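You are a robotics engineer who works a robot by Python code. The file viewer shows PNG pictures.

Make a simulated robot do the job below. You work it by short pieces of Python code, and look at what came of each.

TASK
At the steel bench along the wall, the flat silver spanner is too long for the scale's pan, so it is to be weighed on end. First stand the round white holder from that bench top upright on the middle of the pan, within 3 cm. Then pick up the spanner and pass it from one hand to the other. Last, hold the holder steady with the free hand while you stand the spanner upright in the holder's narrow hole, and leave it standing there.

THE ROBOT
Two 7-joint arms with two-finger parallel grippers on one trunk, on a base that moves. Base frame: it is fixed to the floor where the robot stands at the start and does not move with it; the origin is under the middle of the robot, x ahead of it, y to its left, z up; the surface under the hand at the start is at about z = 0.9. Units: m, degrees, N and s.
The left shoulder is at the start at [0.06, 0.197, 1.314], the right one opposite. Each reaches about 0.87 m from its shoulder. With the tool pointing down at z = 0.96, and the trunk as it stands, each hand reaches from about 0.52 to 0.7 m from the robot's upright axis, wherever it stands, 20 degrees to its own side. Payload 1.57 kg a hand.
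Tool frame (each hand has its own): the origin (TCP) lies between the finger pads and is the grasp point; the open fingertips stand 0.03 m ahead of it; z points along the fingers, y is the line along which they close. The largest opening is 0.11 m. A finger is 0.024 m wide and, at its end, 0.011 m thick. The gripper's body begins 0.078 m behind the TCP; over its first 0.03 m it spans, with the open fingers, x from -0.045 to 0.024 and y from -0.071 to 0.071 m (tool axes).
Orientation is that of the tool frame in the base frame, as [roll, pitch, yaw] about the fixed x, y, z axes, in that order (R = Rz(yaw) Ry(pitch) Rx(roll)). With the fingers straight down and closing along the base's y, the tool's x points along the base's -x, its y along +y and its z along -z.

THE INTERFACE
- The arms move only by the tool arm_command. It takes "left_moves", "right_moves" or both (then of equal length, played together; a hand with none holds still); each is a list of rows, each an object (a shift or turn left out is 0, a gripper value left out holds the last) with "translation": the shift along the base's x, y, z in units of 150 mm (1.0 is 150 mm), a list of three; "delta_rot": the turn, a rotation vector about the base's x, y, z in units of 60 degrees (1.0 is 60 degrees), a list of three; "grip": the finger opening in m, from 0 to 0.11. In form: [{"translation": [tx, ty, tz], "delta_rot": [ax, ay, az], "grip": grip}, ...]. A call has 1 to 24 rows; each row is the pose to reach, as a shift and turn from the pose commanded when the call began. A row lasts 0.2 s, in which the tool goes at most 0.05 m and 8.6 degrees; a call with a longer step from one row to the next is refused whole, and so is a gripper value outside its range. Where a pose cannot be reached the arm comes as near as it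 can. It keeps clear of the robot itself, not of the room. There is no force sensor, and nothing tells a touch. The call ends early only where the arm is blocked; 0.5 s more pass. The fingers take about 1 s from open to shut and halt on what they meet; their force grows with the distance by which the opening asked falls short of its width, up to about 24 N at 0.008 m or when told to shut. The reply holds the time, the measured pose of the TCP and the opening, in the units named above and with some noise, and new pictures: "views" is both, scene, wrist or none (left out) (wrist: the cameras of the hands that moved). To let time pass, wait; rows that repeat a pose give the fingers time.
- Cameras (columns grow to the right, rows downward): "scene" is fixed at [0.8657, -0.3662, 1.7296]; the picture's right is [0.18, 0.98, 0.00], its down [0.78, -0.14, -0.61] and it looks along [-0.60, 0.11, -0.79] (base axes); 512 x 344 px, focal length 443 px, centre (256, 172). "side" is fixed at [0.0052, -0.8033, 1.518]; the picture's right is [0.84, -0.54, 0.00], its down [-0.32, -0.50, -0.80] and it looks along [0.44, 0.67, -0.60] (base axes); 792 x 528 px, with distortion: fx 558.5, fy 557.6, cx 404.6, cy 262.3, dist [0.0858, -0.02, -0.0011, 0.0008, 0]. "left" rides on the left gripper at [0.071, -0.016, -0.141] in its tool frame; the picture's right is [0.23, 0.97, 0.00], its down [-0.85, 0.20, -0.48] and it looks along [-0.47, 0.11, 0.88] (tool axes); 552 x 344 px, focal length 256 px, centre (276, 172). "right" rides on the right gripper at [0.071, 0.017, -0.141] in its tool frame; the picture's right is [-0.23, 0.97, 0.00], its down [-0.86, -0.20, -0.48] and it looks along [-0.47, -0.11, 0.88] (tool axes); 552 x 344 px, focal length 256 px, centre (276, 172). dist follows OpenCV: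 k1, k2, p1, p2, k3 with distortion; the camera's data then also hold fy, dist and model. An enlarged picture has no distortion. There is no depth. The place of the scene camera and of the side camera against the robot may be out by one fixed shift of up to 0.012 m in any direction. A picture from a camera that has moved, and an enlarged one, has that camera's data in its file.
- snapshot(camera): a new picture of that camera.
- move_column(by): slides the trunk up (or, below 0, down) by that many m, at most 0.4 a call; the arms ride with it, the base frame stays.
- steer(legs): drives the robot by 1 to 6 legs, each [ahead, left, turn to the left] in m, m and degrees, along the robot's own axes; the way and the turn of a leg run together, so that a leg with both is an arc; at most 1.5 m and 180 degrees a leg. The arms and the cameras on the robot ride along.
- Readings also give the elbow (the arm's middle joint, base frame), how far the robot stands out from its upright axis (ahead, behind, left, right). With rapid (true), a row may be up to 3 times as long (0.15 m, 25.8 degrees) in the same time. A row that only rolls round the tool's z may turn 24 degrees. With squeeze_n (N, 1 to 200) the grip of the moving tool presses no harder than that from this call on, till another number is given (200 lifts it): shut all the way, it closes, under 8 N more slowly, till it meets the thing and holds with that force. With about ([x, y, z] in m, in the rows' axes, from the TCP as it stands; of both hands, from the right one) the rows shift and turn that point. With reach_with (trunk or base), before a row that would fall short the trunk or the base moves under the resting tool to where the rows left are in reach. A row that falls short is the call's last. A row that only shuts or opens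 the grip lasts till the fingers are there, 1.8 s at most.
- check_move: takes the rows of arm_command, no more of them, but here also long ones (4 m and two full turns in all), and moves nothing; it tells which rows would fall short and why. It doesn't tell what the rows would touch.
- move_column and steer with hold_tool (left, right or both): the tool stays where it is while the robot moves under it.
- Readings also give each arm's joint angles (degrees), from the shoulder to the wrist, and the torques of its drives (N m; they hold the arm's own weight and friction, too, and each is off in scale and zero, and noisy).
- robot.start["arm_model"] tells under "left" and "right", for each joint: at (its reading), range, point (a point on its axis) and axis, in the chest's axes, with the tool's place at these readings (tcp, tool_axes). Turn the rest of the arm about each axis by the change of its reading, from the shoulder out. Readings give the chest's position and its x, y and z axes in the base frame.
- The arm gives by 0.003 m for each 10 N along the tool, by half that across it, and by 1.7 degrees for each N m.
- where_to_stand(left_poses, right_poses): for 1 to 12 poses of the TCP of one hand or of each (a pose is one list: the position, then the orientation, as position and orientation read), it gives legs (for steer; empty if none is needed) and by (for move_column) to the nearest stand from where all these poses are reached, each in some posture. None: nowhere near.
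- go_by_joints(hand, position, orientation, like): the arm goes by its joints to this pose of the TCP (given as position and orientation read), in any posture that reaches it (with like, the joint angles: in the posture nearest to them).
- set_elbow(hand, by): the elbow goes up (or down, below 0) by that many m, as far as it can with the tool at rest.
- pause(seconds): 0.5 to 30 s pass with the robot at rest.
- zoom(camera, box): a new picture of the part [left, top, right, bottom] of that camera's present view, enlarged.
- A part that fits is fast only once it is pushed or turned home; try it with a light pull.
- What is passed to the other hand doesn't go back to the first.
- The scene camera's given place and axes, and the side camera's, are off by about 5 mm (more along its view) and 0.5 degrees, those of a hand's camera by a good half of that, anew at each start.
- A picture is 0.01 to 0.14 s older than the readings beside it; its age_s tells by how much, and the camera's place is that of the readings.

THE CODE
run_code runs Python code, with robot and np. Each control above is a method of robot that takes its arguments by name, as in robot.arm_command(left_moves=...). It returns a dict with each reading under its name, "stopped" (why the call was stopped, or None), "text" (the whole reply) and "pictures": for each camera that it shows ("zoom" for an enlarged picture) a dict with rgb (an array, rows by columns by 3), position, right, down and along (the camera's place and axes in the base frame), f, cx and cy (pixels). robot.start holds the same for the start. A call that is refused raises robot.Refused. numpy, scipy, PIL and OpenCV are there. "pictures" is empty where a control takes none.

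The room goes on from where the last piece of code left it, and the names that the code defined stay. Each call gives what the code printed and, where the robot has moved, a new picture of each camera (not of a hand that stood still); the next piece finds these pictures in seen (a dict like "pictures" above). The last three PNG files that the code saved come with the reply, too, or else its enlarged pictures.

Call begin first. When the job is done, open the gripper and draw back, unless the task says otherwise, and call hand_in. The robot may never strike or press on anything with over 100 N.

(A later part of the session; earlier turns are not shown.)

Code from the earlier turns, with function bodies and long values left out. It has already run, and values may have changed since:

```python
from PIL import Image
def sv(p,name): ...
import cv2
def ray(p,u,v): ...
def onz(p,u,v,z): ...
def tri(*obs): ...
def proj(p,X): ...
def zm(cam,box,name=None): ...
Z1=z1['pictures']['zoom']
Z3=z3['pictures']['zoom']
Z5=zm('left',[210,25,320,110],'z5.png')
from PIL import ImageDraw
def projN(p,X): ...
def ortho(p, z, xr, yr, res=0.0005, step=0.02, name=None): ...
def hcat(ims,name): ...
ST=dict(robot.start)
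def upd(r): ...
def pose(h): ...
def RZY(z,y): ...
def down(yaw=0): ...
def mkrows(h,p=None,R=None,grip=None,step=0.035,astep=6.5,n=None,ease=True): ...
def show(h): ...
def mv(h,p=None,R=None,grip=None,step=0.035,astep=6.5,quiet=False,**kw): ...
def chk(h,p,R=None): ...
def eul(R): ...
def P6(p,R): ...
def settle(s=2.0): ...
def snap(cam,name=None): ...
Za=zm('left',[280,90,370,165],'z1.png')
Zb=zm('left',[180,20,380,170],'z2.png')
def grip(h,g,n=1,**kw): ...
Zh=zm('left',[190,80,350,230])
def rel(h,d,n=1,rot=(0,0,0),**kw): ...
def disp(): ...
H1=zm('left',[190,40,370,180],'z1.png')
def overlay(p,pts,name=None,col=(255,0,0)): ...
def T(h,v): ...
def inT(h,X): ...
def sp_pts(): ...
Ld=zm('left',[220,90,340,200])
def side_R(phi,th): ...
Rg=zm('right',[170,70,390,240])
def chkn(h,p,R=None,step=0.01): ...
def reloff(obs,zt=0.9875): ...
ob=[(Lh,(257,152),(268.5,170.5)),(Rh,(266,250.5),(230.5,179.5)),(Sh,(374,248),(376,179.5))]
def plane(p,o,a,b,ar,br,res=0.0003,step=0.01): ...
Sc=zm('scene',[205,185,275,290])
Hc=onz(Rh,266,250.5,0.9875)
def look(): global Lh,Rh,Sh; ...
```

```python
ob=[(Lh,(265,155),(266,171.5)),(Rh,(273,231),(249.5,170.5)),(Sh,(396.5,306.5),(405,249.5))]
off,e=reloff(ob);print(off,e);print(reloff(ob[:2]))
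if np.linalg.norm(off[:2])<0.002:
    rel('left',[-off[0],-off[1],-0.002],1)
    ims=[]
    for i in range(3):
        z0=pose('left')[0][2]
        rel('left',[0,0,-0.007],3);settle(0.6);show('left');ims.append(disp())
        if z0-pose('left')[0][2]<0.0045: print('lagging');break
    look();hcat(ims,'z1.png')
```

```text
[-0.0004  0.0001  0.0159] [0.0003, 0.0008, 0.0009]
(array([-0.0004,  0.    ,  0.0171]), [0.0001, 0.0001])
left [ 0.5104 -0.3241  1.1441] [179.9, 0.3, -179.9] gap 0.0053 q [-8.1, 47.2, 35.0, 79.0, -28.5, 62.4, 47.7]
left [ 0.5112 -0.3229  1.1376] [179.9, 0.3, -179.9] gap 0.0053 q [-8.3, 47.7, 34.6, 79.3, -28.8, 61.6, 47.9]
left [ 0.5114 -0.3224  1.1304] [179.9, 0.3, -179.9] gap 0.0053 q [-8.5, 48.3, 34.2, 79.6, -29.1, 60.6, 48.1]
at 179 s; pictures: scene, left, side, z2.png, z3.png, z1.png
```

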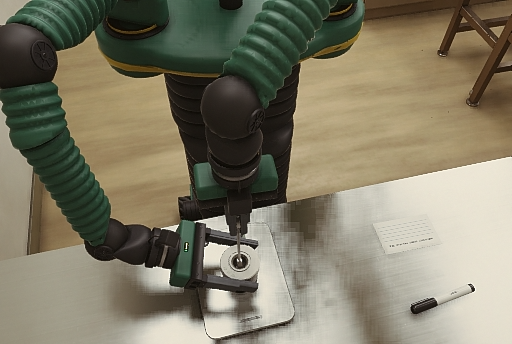

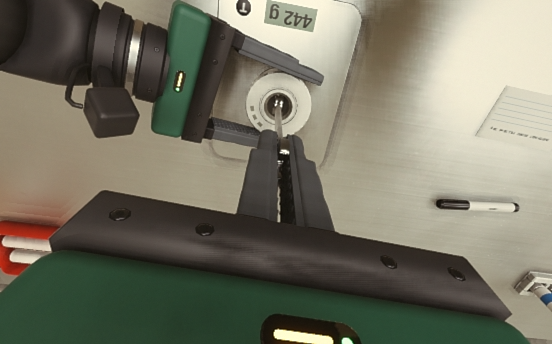

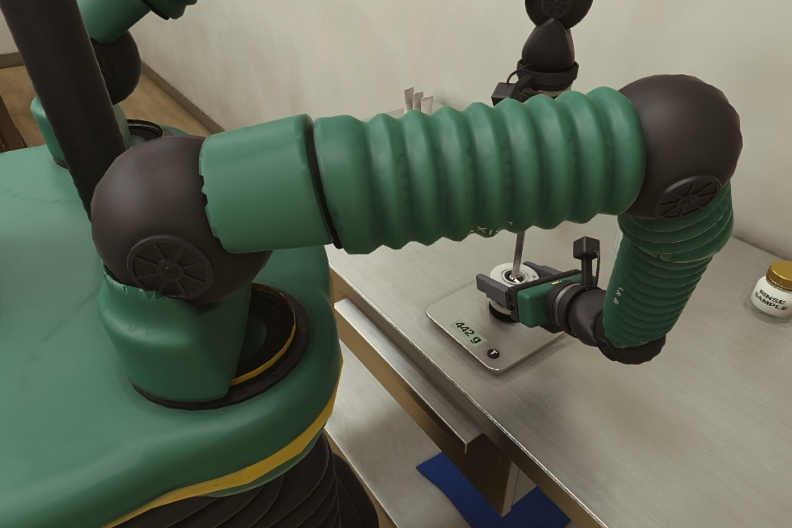

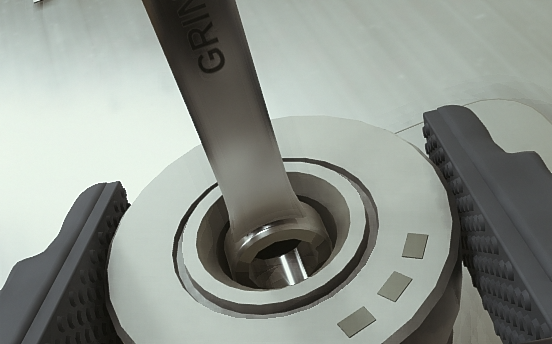

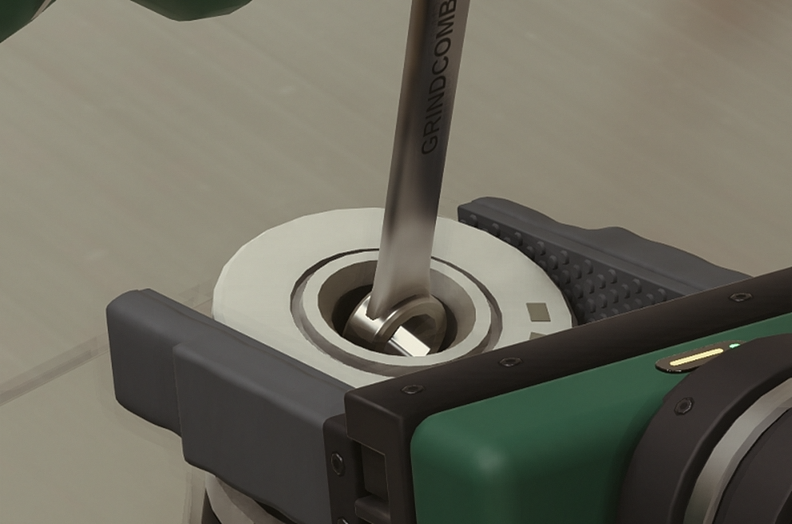

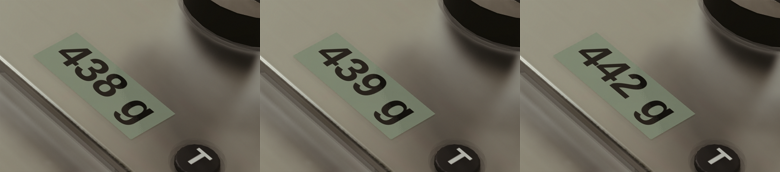

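```python
def dispL():
    p=zm('side',[445,314,490,350]);return Image.fromarray(p['rgb']).resize((160,106))
ims=[];zc=pose('left')[0][2]
for i in range(6):
    rel('left',[-0.0003 if i<2 else 0,0,-0.003],2);settle(0.5);zc-=0.003;p,_=pose('left');print(round(zc,4),p,ST['left_joint torques']);ims.append(dispL())
    if p[2]-zc>0.0016: print('lagging');break
look();hcat(ims,'z1.png')
```

```text
1.1274 [ 0.511  -0.323   1.1276] [-0.65, -15.3, 2.64, -5.03, -0.06, -0.23, -0.12]
1.1244 [ 0.5109 -0.3224  1.1252] [-0.71, -15.45, 2.81, -4.84, -0.12, -0.31, -0.09]
1.1214 [ 0.5113 -0.3225  1.1245] [-0.63, -13.88, 2.02, -4.01, -0.21, -0.46, -0.12]
lagging
at 183 s; pictures: scene, left, side, z2.png, z3.png, z1.png
```

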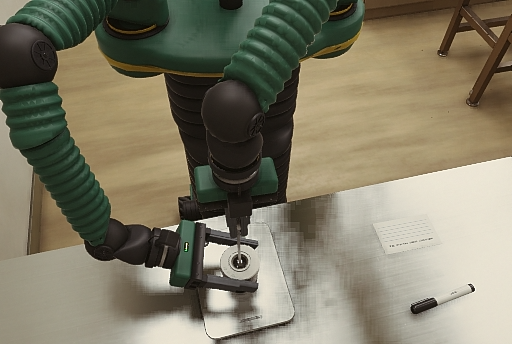

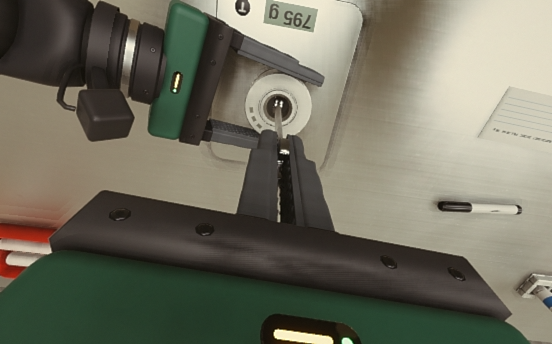

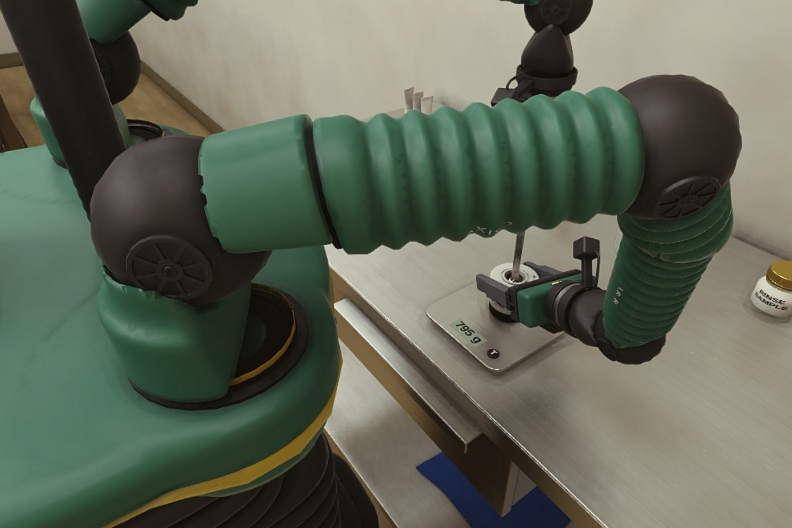

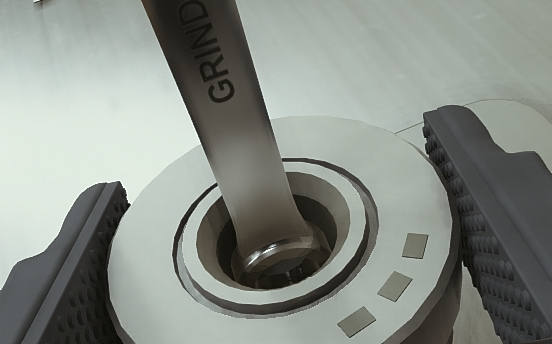

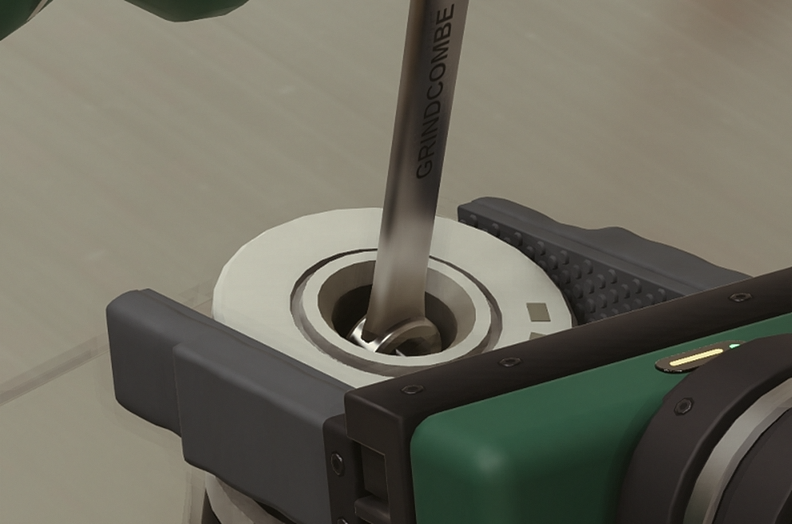

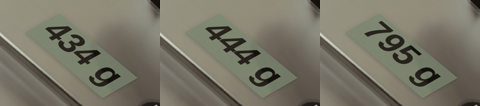

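```python
def enh(p,c,r,gain=3.0,size=380):
    a=p['rgb'];u,v=c;im=a[max(0,v-r):v+r,max(0,u-r):u+r].astype(float)
    im=np.clip((im/255)**0.8*255*gain/1.5,0,255).astype(np.uint8)
    return Image.fromarray(im).resize((size,size),Image.BICUBIC)
hcat([enh(Z5,(267,180),60),enh(Za,(267,188),65),enh(Zb,(262,233),55)],'z1.png')
hcat([enh(H1,(271,206),60),enh(Zh,(292,212),85),enh(Rg,(270,185),75)],'z2.png')
hcat([enh(Z1,(398,200),70),enh(Z3,(215,130),50),enh(Lh,(265,170),90)],'z3.png')
```

```text
at 183 s; pictures: z1.png, z2.png, z3.png
```

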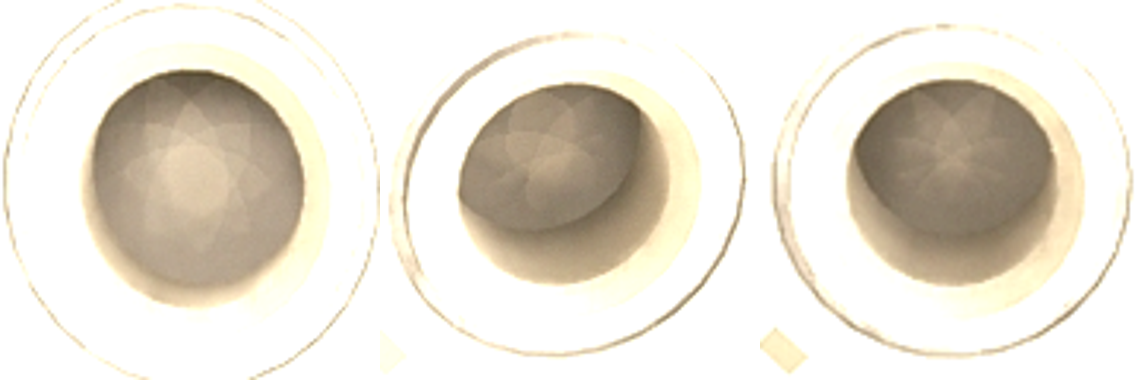

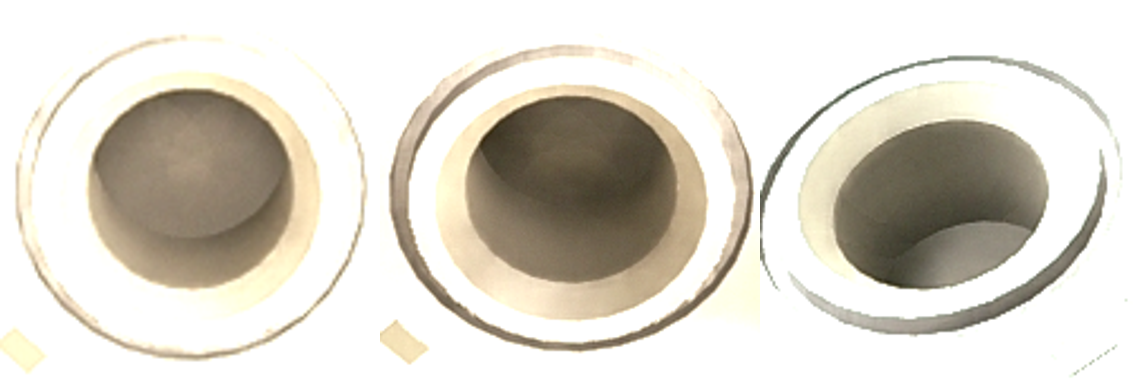

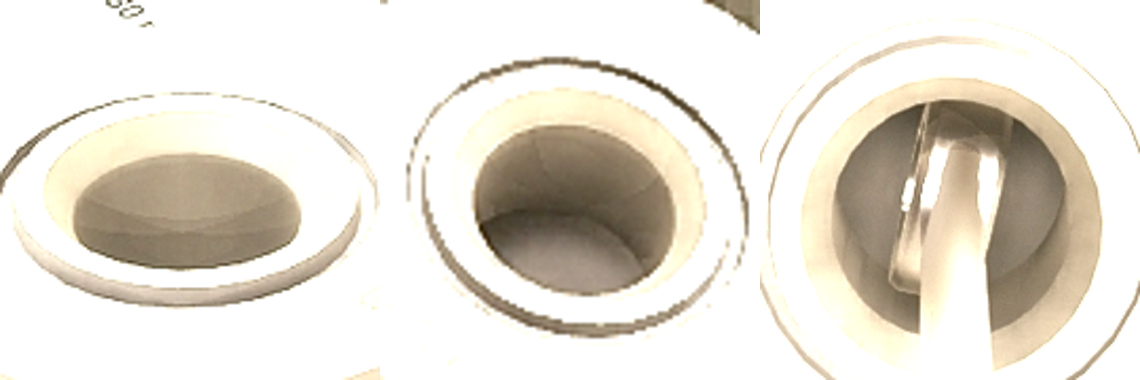

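```python
ims=[]
for i in range(3):
    rel('left',[0,0,-0.0015],2);settle(0.7);zc-=0.0015;p,_=pose('left');print(round(zc,4),p,ST['left_orientation'],ST['left_joint torques'],ST['right_position']);ims.append(dispL())
look();hcat(ims,'z1.png')
```

```text
1.1199 [ 0.5114 -0.3224  1.1242] [179.9, 0.2, -179.9] [-0.63, -12.18, 1.45, -3.15, -0.19, -0.57, -0.1] [0.5125, -0.3203, 0.977]
1.1184 [ 0.5113 -0.3228  1.1242] [179.8, 0.2, -179.9] [-0.68, -10.06, 0.96, -2.33, -0.19, -0.67, -0.1] [0.5124, -0.3203, 0.977]
1.1169 [ 0.5116 -0.3242  1.1239] [179.8, 0.3, -179.9] [-0.85, -9.31, 0.64, -1.72, -0.17, -0.7, -0.11] [0.5124, -0.3203, 0.977]
at 187 s; pictures: scene, side, z2.png, z3.png, z1.png
```

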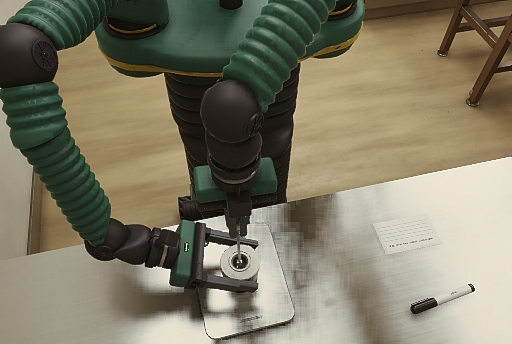

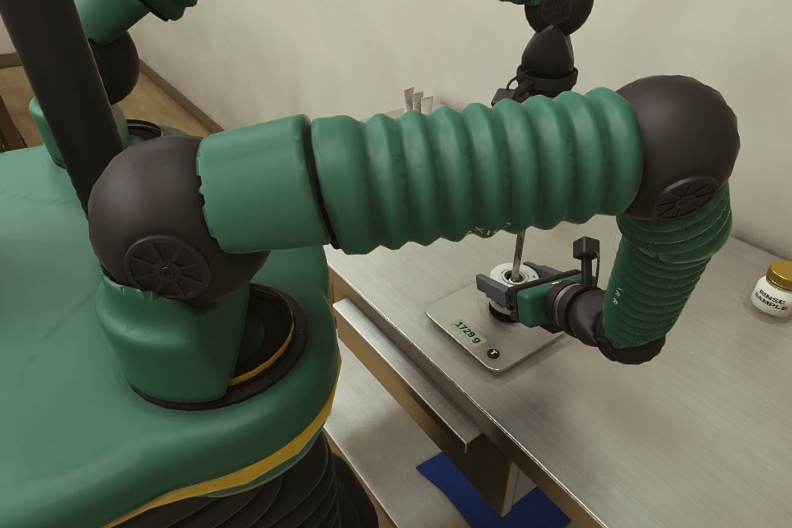

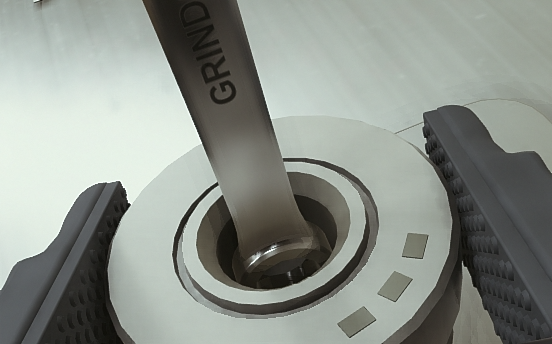

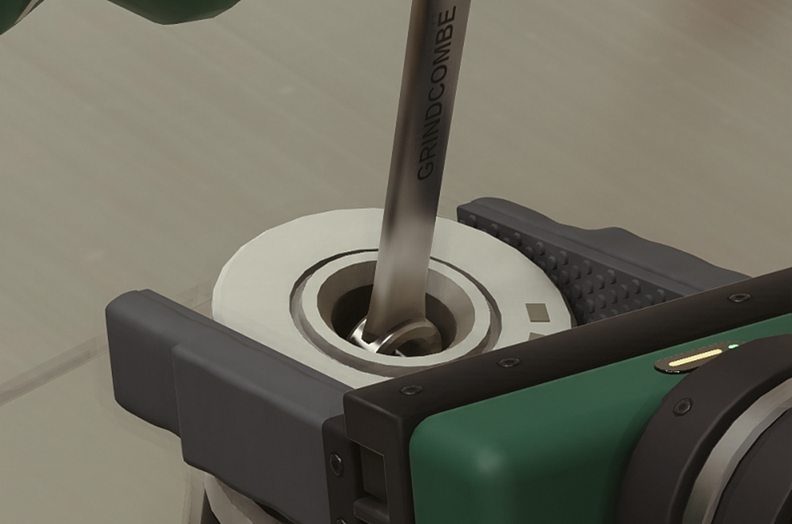

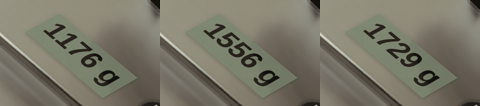

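```python
ims=[]
for dz in (0.004,0.003,0.002,0.002,0.002):
    rel('left',[0,0,dz],2);settle(0.7);zc+=dz;p,_=pose('left');print(round(zc,4),p,ST['left_orientation'],ST['left_joint torques'],ST['right_position']);ims.append(dispL())
look();hcat(ims,'z1.png')
```

```text
1.1209 [ 0.5113 -0.3236  1.1239] [179.8, 0.3, -180.0] [-0.85, -12.86, 1.66, -3.37, -0.07, -0.39, -0.09] [0.5124, -0.3203, 0.977]
1.1239 [ 0.5116 -0.3222  1.1247] [179.9, 0.2, 179.9] [-0.82, -15.55, 2.72, -4.65, -0.12, -0.32, -0.07] [0.5124, -0.3202, 0.977]
1.1259 [ 0.5118 -0.323   1.1257] [179.9, 0.2, 179.9] [-0.61, -15.47, 2.67, -4.71, -0.13, -0.31, -0.1] [0.5124, -0.3202, 0.977]
1.1279 [ 0.5108 -0.3227  1.1282] [179.9, 0.2, 179.9] [-0.67, -15.26, 2.78, -4.99, -0.04, -0.25, -0.13] [0.5125, -0.3202, 0.977]
1.1299 [ 0.5125 -0.3232  1.1288] [179.9, 0.2, 179.9] [-0.74, -15.52, 2.79, -4.66, -0.09, -0.31, -0.1] [0.5125, -0.3202, 0.977]
at 194 s; pictures: scene, left, side, z2.png, z3.png, z1.png
```

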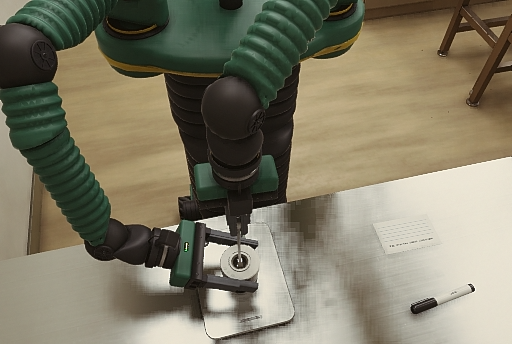

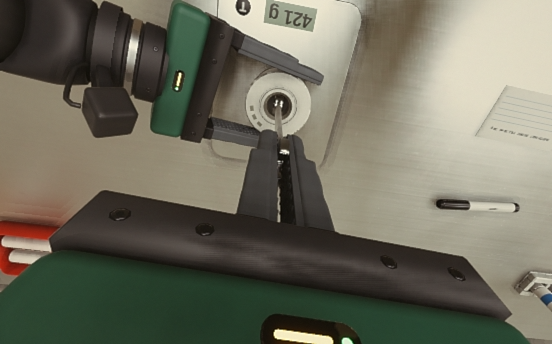

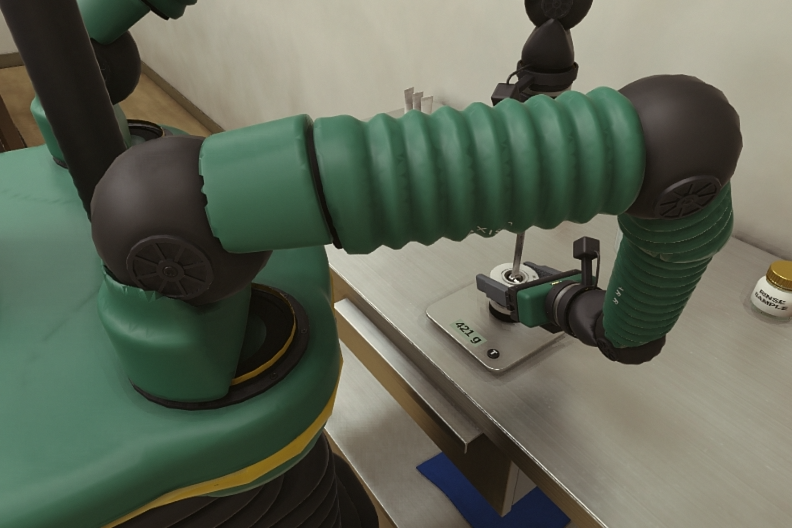

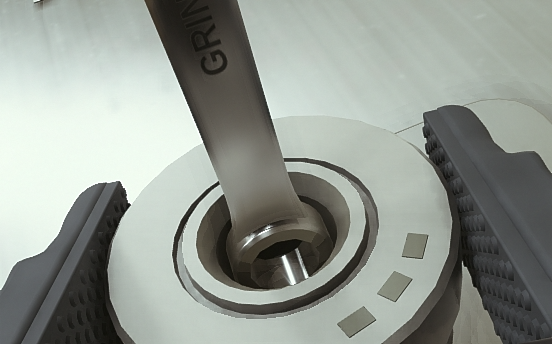

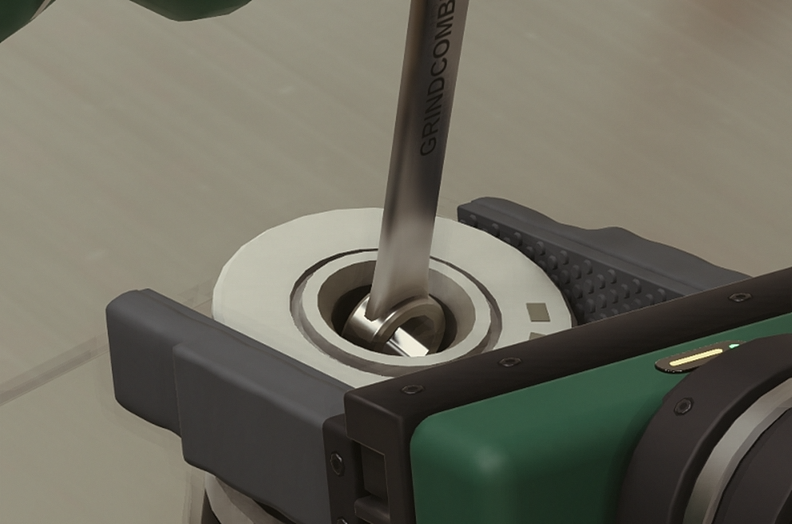

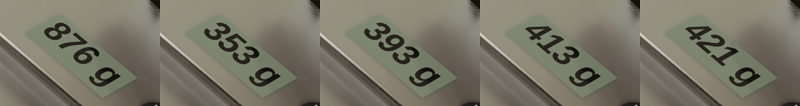

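```python
ims=[]
p,_=pose('left')
rel('left',[0.5110-p[0],0,-0.0085],4);zc-=0.0085;settle(0.5)
for i in range(7):
    rel('left',[0,0,-0.0015],2);settle(0.6);zc-=0.0015;p,_=pose('left');print(round(zc,4),p,ST['left_orientation'],ST['left_joint torques'],ST['right_position']);ims.append(dispL())
    if p[2]<1.1222: print('moved');break
look();hcat(ims,'z1.png')
```

```text
1.1199 [ 0.5095 -0.3214  1.1237] [-179.9, 0.4, -180.0] [-0.59, -11.64, 1.17, -2.59, -0.11, -0.21, -0.09] [0.5124, -0.3202, 0.977]
1.1184 [ 0.5097 -0.3237  1.1246] [179.9, 0.5, 179.9] [-0.79, -9.75, 0.79, -1.77, -0.04, -0.45, -0.1] [0.5123, -0.3202, 0.977]
1.1169 [ 0.5101 -0.3241  1.1246] [179.8, 0.3, 180.0] [-0.72, -8.87, 0.68, -1.52, -0.15, -0.68, -0.1] [0.5123, -0.3202, 0.977]
1.1154 [ 0.5097 -0.3236  1.1235] [179.8, 0.3, -180.0] [-0.94, -7.07, -0.01, -0.48, -0.13, -0.64, -0.09] [0.5122, -0.3202, 0.977]
1.1139 [ 0.5091 -0.3245  1.1233] [179.8, 0.4, -180.0] [-1.01, -6.09, 0.01, -0.16, 0.04, -0.55, -0.09] [0.5114, -0.319, 0.9763]
1.1124 [ 0.5094 -0.3247  1.1204] [180.0, 0.5, 180.0] [-0.89, -6.16, -0.03, -0.08, 0.06, -0.57, -0.09] [0.5112, -0.319, 0.9763]
moved
at 203 s; pictures: scene, left, side, z2.png, z3.png, z1.png
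```

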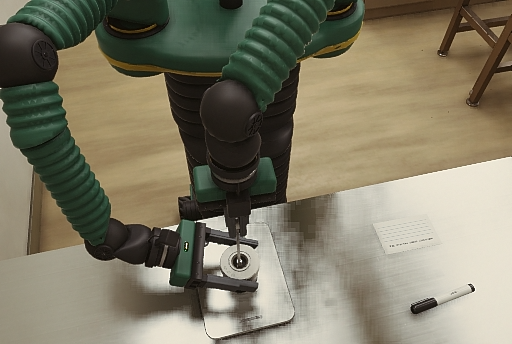

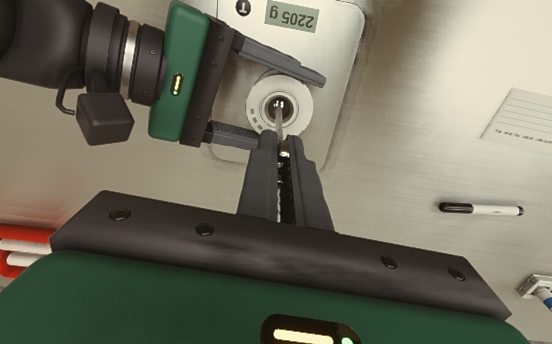

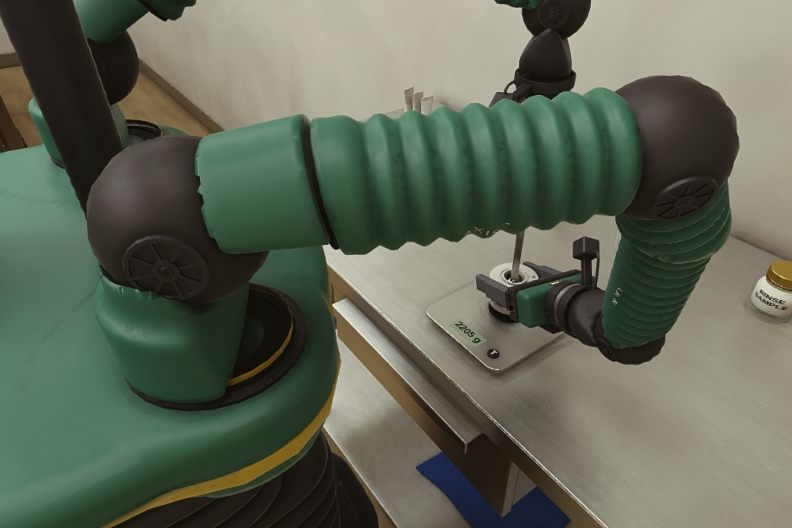

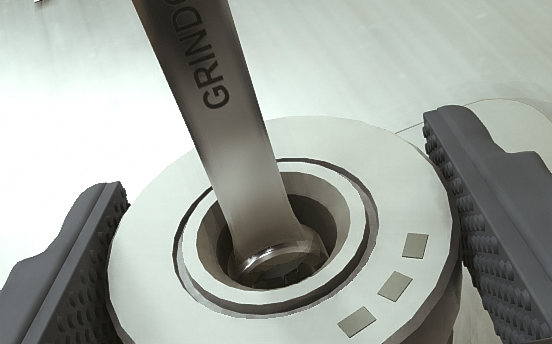

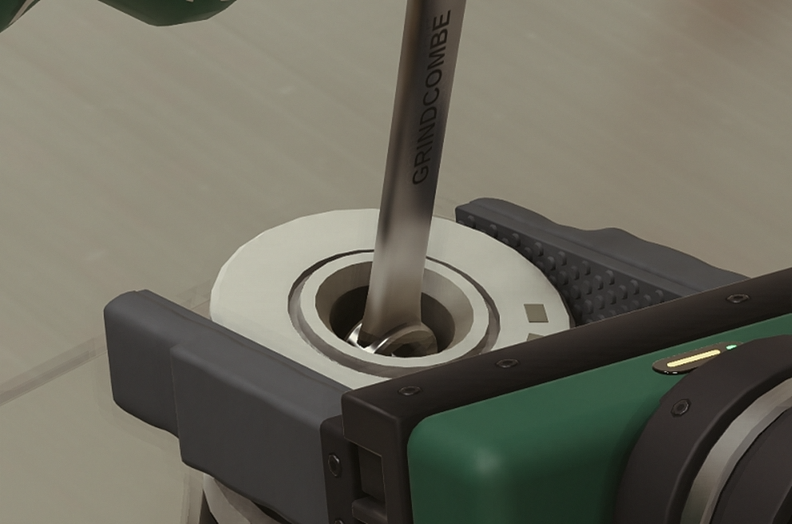

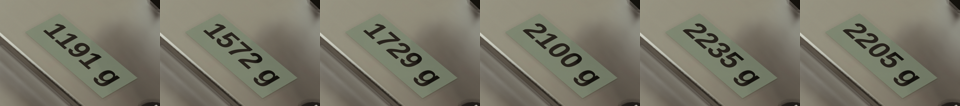

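```python
ims=[];A0=zm('left',[220,90,340,200]);Rprev=Rh
for i in range(3):
    rel('left',[0,0,-0.0015],2);settle(0.6);zc-=0.0015;p,_=pose('left');print(round(zc,4),p,ST['left_orientation'],ST['left_joint torques'],ST['right_position']);ims.append(dispL())
A1=zm('left',[220,90,340,200])
look()
c=lambda p:Image.fromarray(p['rgb'][:, 170:400])
hcat([c(Ld),c(A0),c(A1)]+ims,'z1.png')
```

```text
1.1109 [ 0.5093 -0.3243  1.12  ] [180.0, 0.5, 180.0] [-0.87, -6.11, -0.18, -0.04, 0.01, -0.5, -0.07] [0.5112, -0.319, 0.9763]
1.1094 [ 0.5088 -0.3246  1.1187] [180.0, 0.5, 180.0] [-1.06, -6.03, -0.24, -0.07, 0.01, -0.4, -0.12] [0.5111, -0.319, 0.9763]
1.1079 [ 0.5093 -0.3227  1.1183] [-179.9, 0.5, -180.0] [-0.85, -5.82, -0.2, -0.21, -0.01, -0.29, -0.14] [0.5111, -0.3189, 0.9763]
at 206 s; pictures: scene, left, side, z2.png, z3.png, z1.png
```

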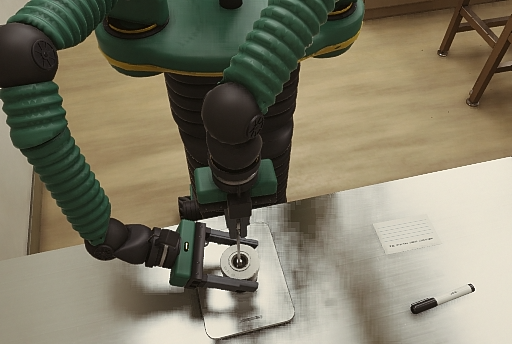

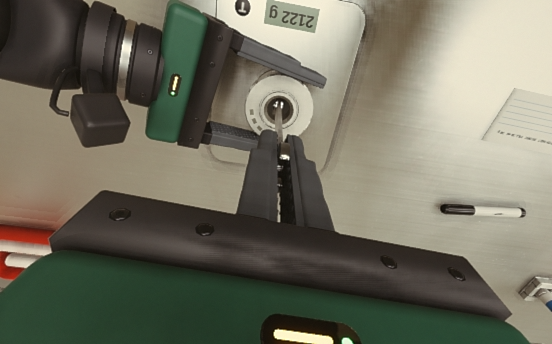

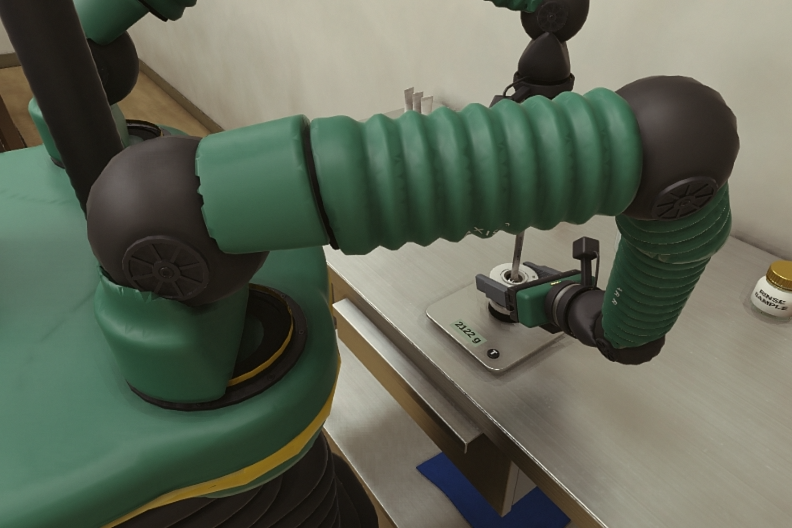

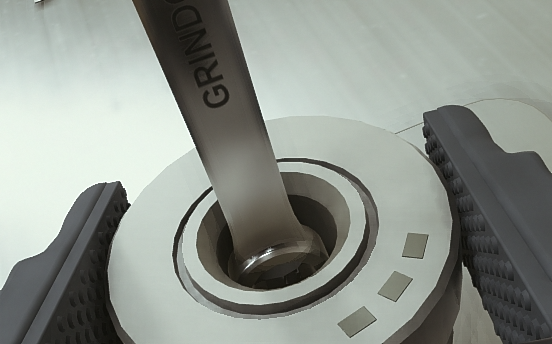

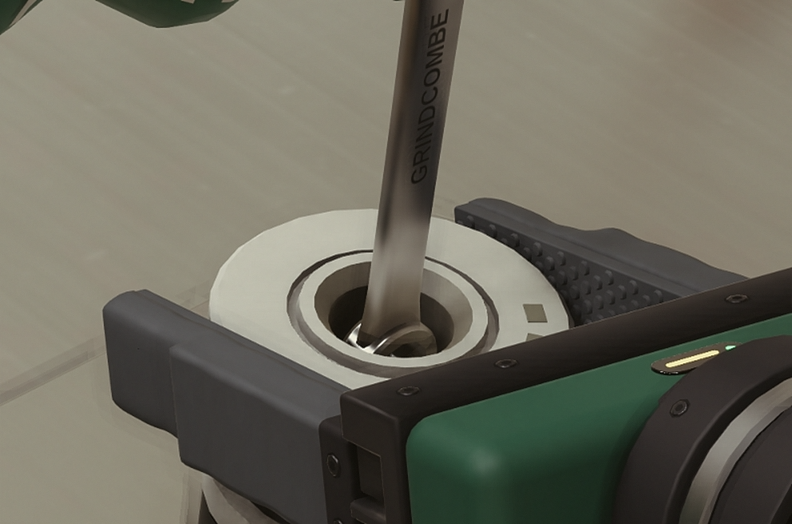

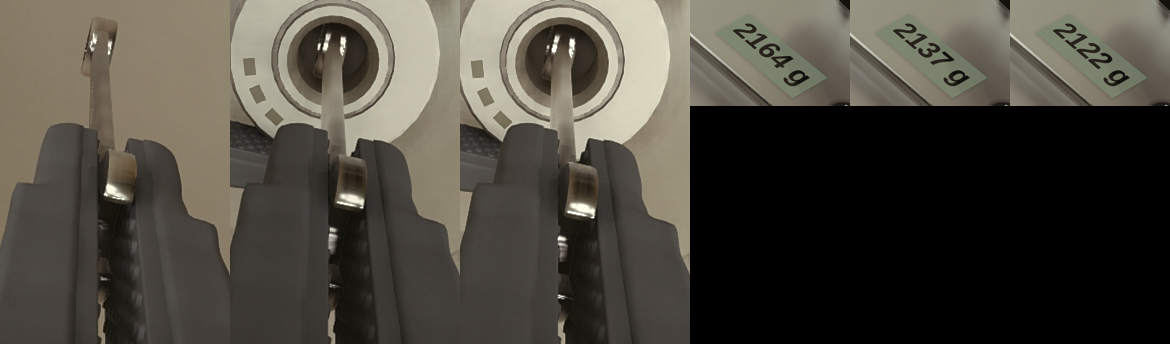

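```python
ims=[]
r=upd(robot.arm_command(left_moves=[{'translation':[0,0,0.002/0.15],'grip':0.0},{'translation':[0,0,0.004/0.15],'grip':0.0}],squeeze_n=200));zc+=0.004;settle(0.5);show('left');ims.append(dispL())
for dz in (0.003,0.002,0.002,0.002,0.002):
    rel('left',[0,0,dz],2);settle(0.7);zc+=dz;p,_=pose('left');print(round(zc,4),p,ST['left_orientation'],ST['left_joint torques'],ST['right_position'],ST['left_finger_gap']);ims.append(dispL())
look();hcat(ims,'z1.png')
```

```text
left [ 0.5091 -0.323   1.1184] [180.0, 0.6, -180.0] gap 0.0054 q [-8.1, 49.7, 35.0, 80.7, -31.2, 58.8, 49.8]
1.1149 [ 0.5094 -0.3227  1.1184] [-179.9, 0.5, -180.0] [-0.88, -12.77, 2.15, -3.0, 0.04, -0.19, -0.08] [0.5112, -0.3189, 0.9763] 0.0054
1.1169 [ 0.5087 -0.3228  1.1176] [179.9, 0.2, -180.0] [-0.63, -14.58, 2.45, -4.26, -0.12, -0.28, -0.09] [0.5116, -0.319, 0.9764] 0.0054
1.1189 [ 0.5091 -0.3227  1.1198] [179.8, 0.1, -180.0] [-0.89, -15.1, 3.01, -4.13, 0.12, -0.01, -0.08] [0.5117, -0.319, 0.9764] 0.0054
1.1209 [ 0.5089 -0.3229  1.123 ] [179.8, -0.1, 180.0] [-0.69, -15.23, 2.87, -4.46, 0.0, -0.2, -0.11] [0.5117, -0.319, 0.9764] 0.0054
1.1229 [ 0.5098 -0.3231  1.124 ] [179.8, -0.1, 180.0] [-0.65, -15.19, 2.79, -4.39, -0.03, -0.22, -0.09] [0.5117, -0.319, 0.9764] 0.0054
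at 215 s; pictures: scene, left, side, z2.png, z3.png, z1.png
```

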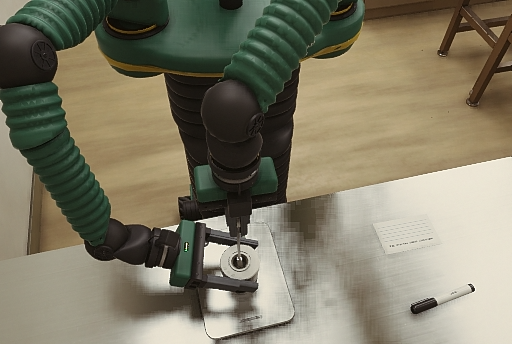

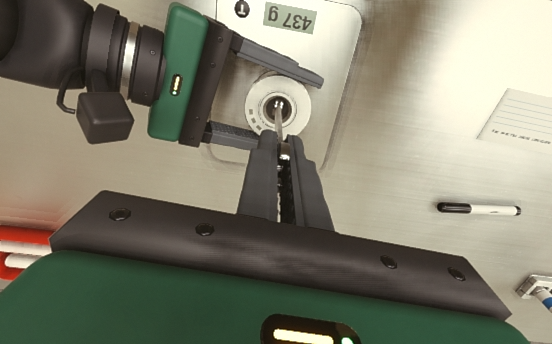

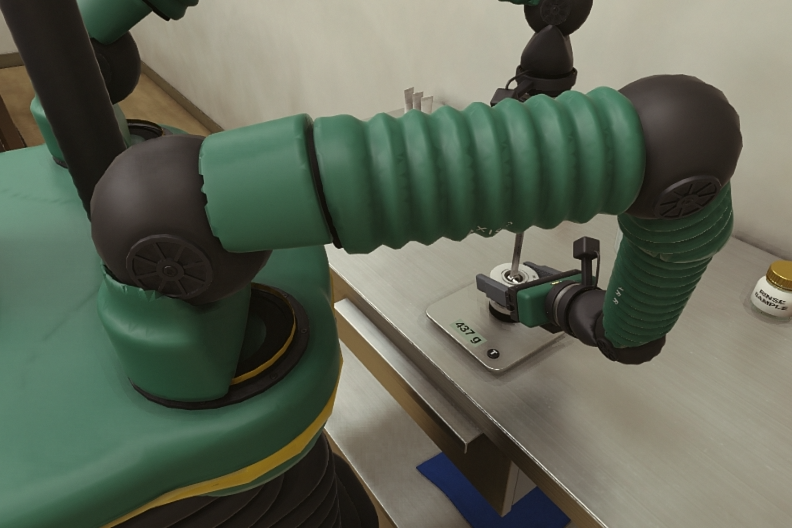

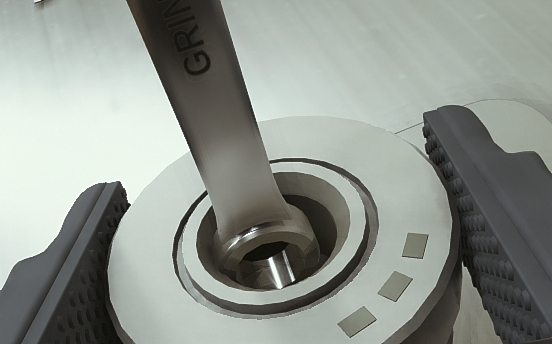

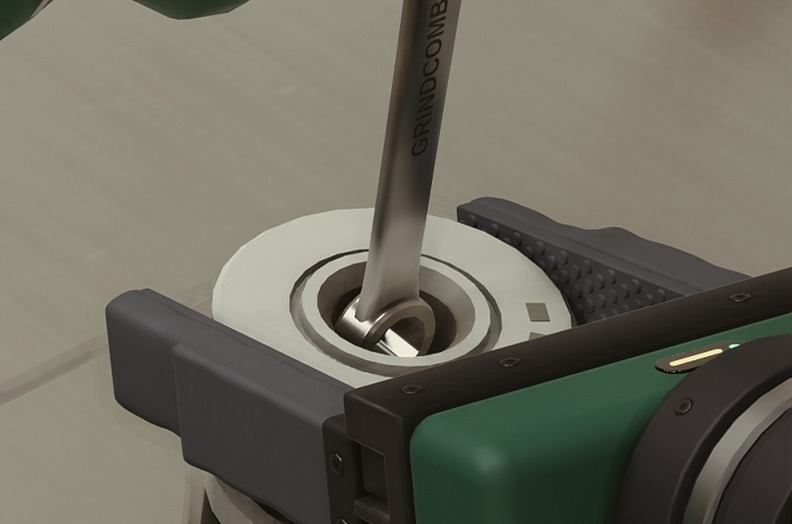

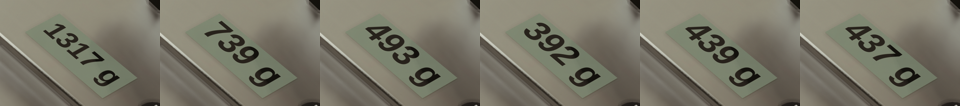

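```python
ims=[]
rel('left',[0.0012,0,-0.0075],4);zc-=0.0075;settle(0.7);show('left');ims.append(dispL())
for i in range(4):
    rel('left',[0,0,0],3,rot=(0,0,-10));settle(0.5);p,_=pose('left');print(round(zc,4),p,ST['left_orientation'],ST['left_joint torques'],ST['right_position'],ST['left_finger_gap']);ims.append(dispL())
look();hcat(ims,'z1.png')
```

```text
left [ 0.5104 -0.3216  1.118 ] [179.8, -0.2, 180.0] gap 0.0054 q [-8.0, 50.1, 34.9, 79.8, -30.6, 59.8, 49.0]
1.1154 [ 0.5108 -0.3216  1.1179] [-180.0, -0.3, 170.2] [-0.81, -13.39, 2.42, -3.43, -0.01, -0.41, -0.12] [0.5117, -0.319, 0.9763] 0.0054
1.1154 [ 0.5111 -0.3227  1.117 ] [179.9, -0.1, 159.8] [-0.76, -13.21, 2.54, -3.65, -0.01, -0.08, -0.12] [0.5117, -0.319, 0.9763] 0.0054
1.1154 [ 0.5114 -0.3223  1.117 ] [-179.9, -0.1, 149.8] [-0.8, -13.47, 2.73, -3.54, -0.14, -0.39, -0.1] [0.5117, -0.319, 0.9763] 0.0054
1.1154 [ 0.5115 -0.3229  1.117 ] [180.0, -0.2, 140.2] [-0.81, -13.3, 2.77, -3.38, -0.05, -0.28, -0.1] [0.5116, -0.319, 0.9763] 0.0054
at 222 s; pictures: scene, left, side, z2.png, z3.png, z1.png
```

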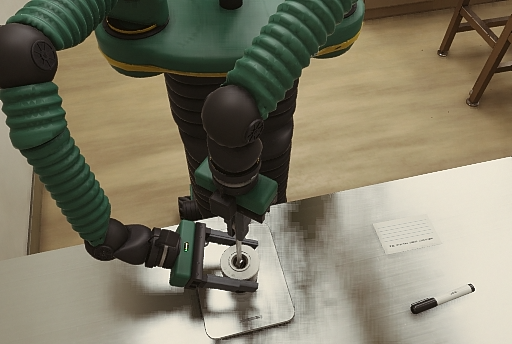

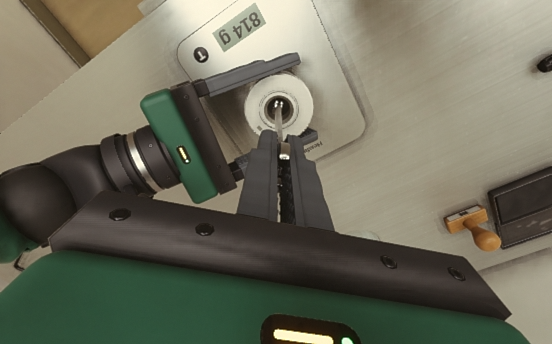

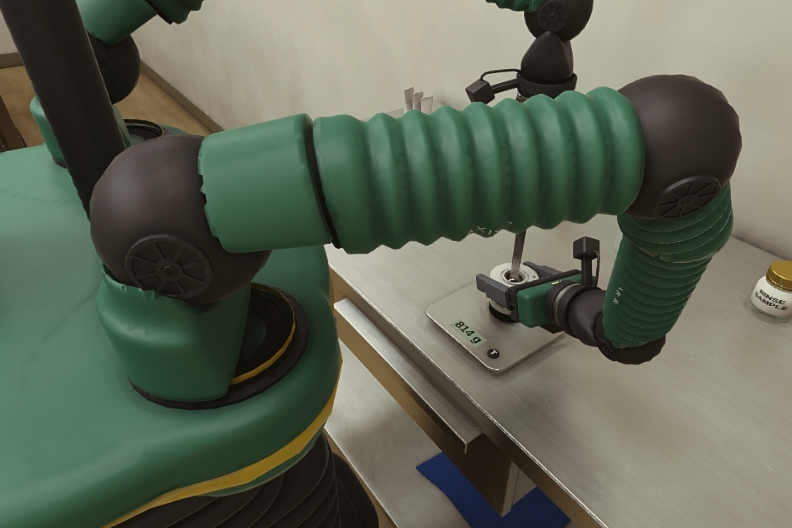

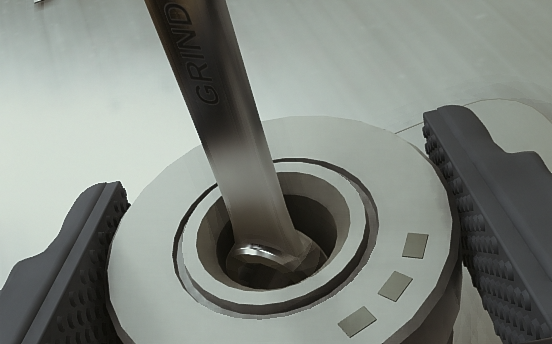

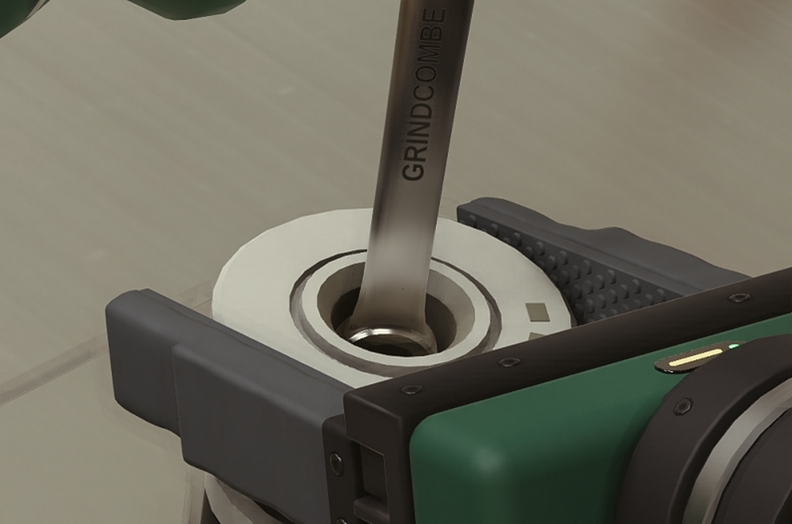

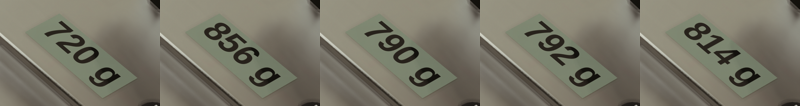

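```python
ims=[]
for i in range(4):
    rel('left',[0,0,0],4,rot=(0,0,-15));settle(0.5);p,_=pose('left');print(round(zc,4),p,ST['left_orientation'],ST['left_joint torques'],ST['left_joint angles'][6],ST['left_finger_gap']);ims.append(dispL())
for dz in (0.003,0.002,0.002):
    rel('left',[0,0,dz],2);settle(0.7);zc+=dz;p,_=pose('left');print(round(zc,4),p,ST['left_orientation'],ST['left_joint torques'],ST['right_position'],ST['left_finger_gap']);ims.append(dispL())
look();hcat(ims,'z1.png')
```

```text
1.1154 [ 0.5105 -0.3242  1.1173] [-179.8, -0.2, 124.9] [-0.96, -13.23, 3.19, -3.2, -0.04, -0.38, -0.11] -0.5 0.0054
1.1154 [ 0.5107 -0.3242  1.1173] [-179.9, -0.3, 110.1] [-0.62, -13.58, 3.25, -3.08, -0.16, -0.33, -0.1] -14.3 0.0054
1.1154 [ 0.5107 -0.3242  1.1173] [-179.8, -0.1, 95.1] [-0.66, -12.48, 2.71, -2.84, -0.29, -0.38, -0.11] -28.2 0.0054
1.1154 [ 0.5102 -0.3244  1.1173] [-179.8, -0.3, 79.7] [-0.88, -13.29, 3.91, -2.91, -0.1, -0.38, -0.1] -41.6 0.0054
1.1184 [ 0.5098 -0.3248  1.1183] [-179.8, -0.3, 79.8] [-0.79, -15.08, 4.8, -3.77, -0.14, -0.32, -0.1] [0.5117, -0.319, 0.9764] 0.0054
1.1204 [ 0.5101 -0.3225  1.1202] [-179.8, -0.3, 79.8] [-0.75, -15.26, 4.79, -3.89, -0.1, -0.25, -0.11] [0.5117, -0.319, 0.9764] 0.0054
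1.1224 [ 0.5108 -0.3222  1.1219] [-179.8, -0.3, 79.8] [-0.81, -15.05, 4.76, -3.65, -0.13, -0.3, -0.08] [0.5117, -0.3191, 0.9764] 0.0054
at 234 s; pictures: scene, left, side, z2.png, z3.png, z1.png
```

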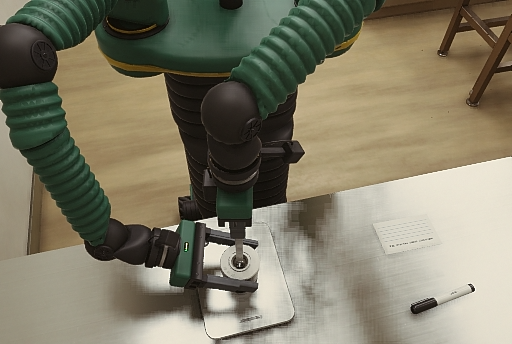

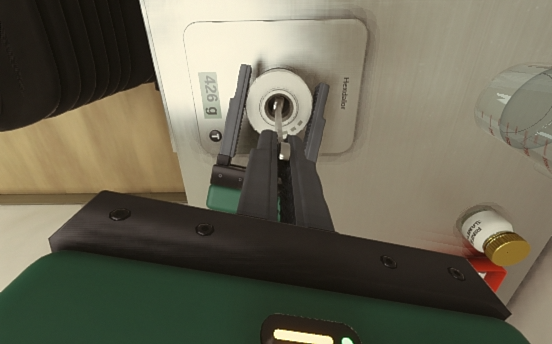

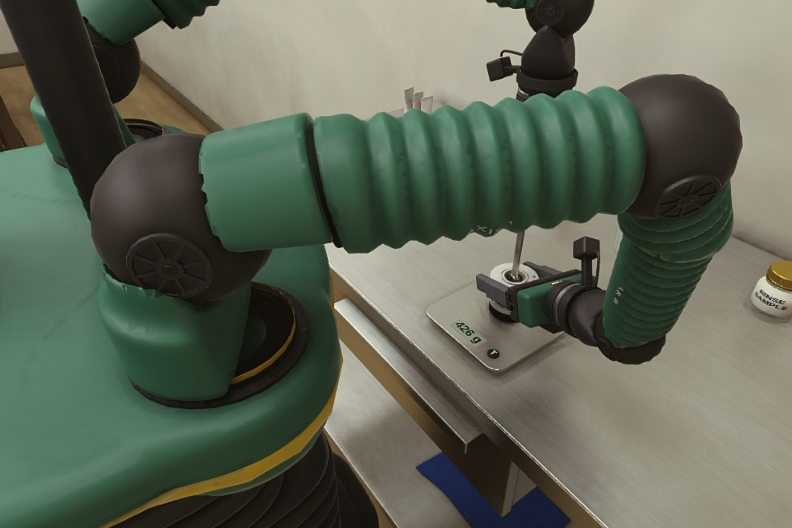

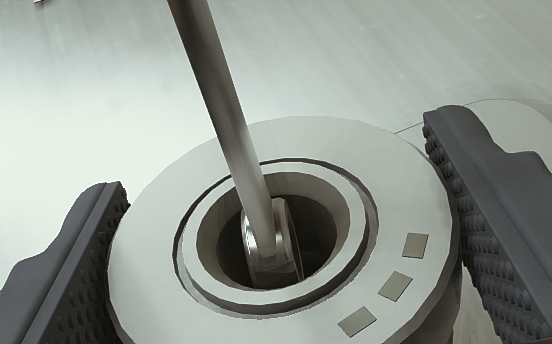

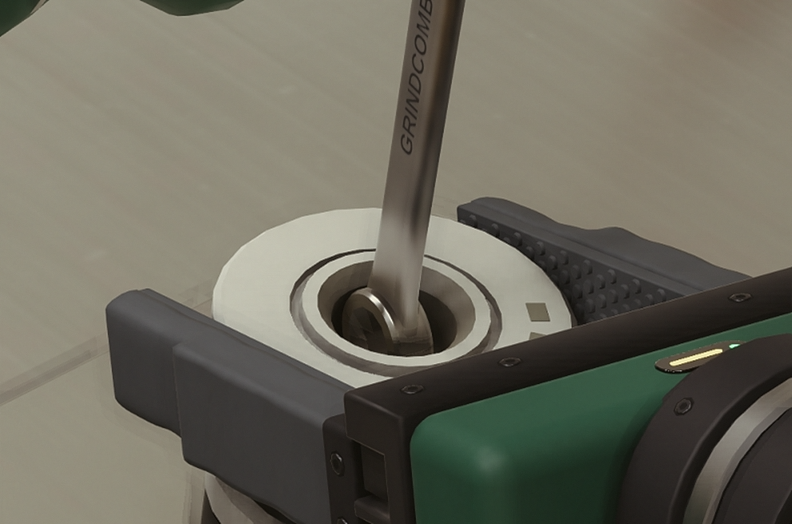

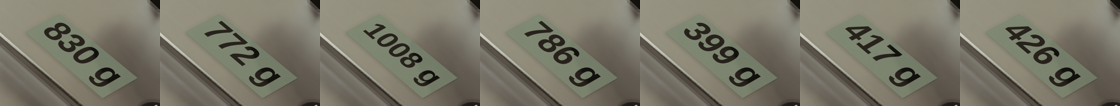

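```python
ims=[]
rel('left',[0.0006,0,-0.0055],3);zc-=0.0055;settle(0.7);show('left');ims.append(dispL())
ax=pose('left')[1].apply([0,1,0]);print(ax)
Lv=[zm('left',[220,70,340,190])]
def tilt(ax,deg,L=0.1455,n=3):
    ab=pose('left')[1].apply([0,0,L])
    return rel('left',[0,0,0],n,rot=np.array(ax)*deg,about=[float(a) for a in ab])
for i in range(5):
    tilt(ax,-3);settle(0.6);p,_=pose('left');print(T('left',[0,0,0.1455]),ST['left_orientation'],ST['left_joint torques'],ST['right_position'],ST['right_orientation']);ims.append(dispL())
Lv.append(zm('left',[220,70,340,190]))
look();hcat(ims,'z1.png');hcat([Image.fromarray(p['rgb']) for p in Lv],'z2.png')
```

```text
left [ 0.5114 -0.3226  1.1178] [-179.8, -0.3, 79.8] gap 0.0054 q [1.4, 57.6, 53.4, 79.7, -48.0, 66.7, -41.8]
[ 0.9842 -0.1771 -0.0035]
[ 0.5108 -0.3225  0.9724] [-179.8, 2.7, 79.8] [-1.05, -14.19, 4.72, -3.31, 0.0, -0.51, -0.09] [0.5118, -0.3191, 0.9763] [-179.4, -68.1, 79.4]
[ 0.5124 -0.3229  0.9718] [-179.9, 5.7, 79.8] [-0.57, -14.2, 4.88, -3.39, -0.03, -0.45, -0.08] [0.5118, -0.3191, 0.9763] [-179.4, -68.1, 79.4]
[ 0.5112 -0.3213  0.9728] [-179.8, 8.7, 80.0] [-0.67, -14.03, 5.23, -3.32, -0.05, -0.5, -0.09] [0.5118, -0.3191, 0.9763] [-179.4, -68.3, 79.4]
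[ 0.5114 -0.321   0.9724] [-179.9, 11.9, 79.8] [-0.57, -13.98, 5.33, -3.19, 0.04, -0.4, -0.12] [0.5118, -0.319, 0.9763] [-179.4, -68.3, 79.4]
[ 0.5125 -0.3219  0.9716] [179.8, 15.0, 79.8] [-0.61, -13.64, 5.17, -2.88, -0.02, -0.42, -0.09] [0.5118, -0.319, 0.9763] [-179.4, -68.3, 79.4]
at 243 s; pictures: scene, left, side, z3.png, z1.png, z2.png
```

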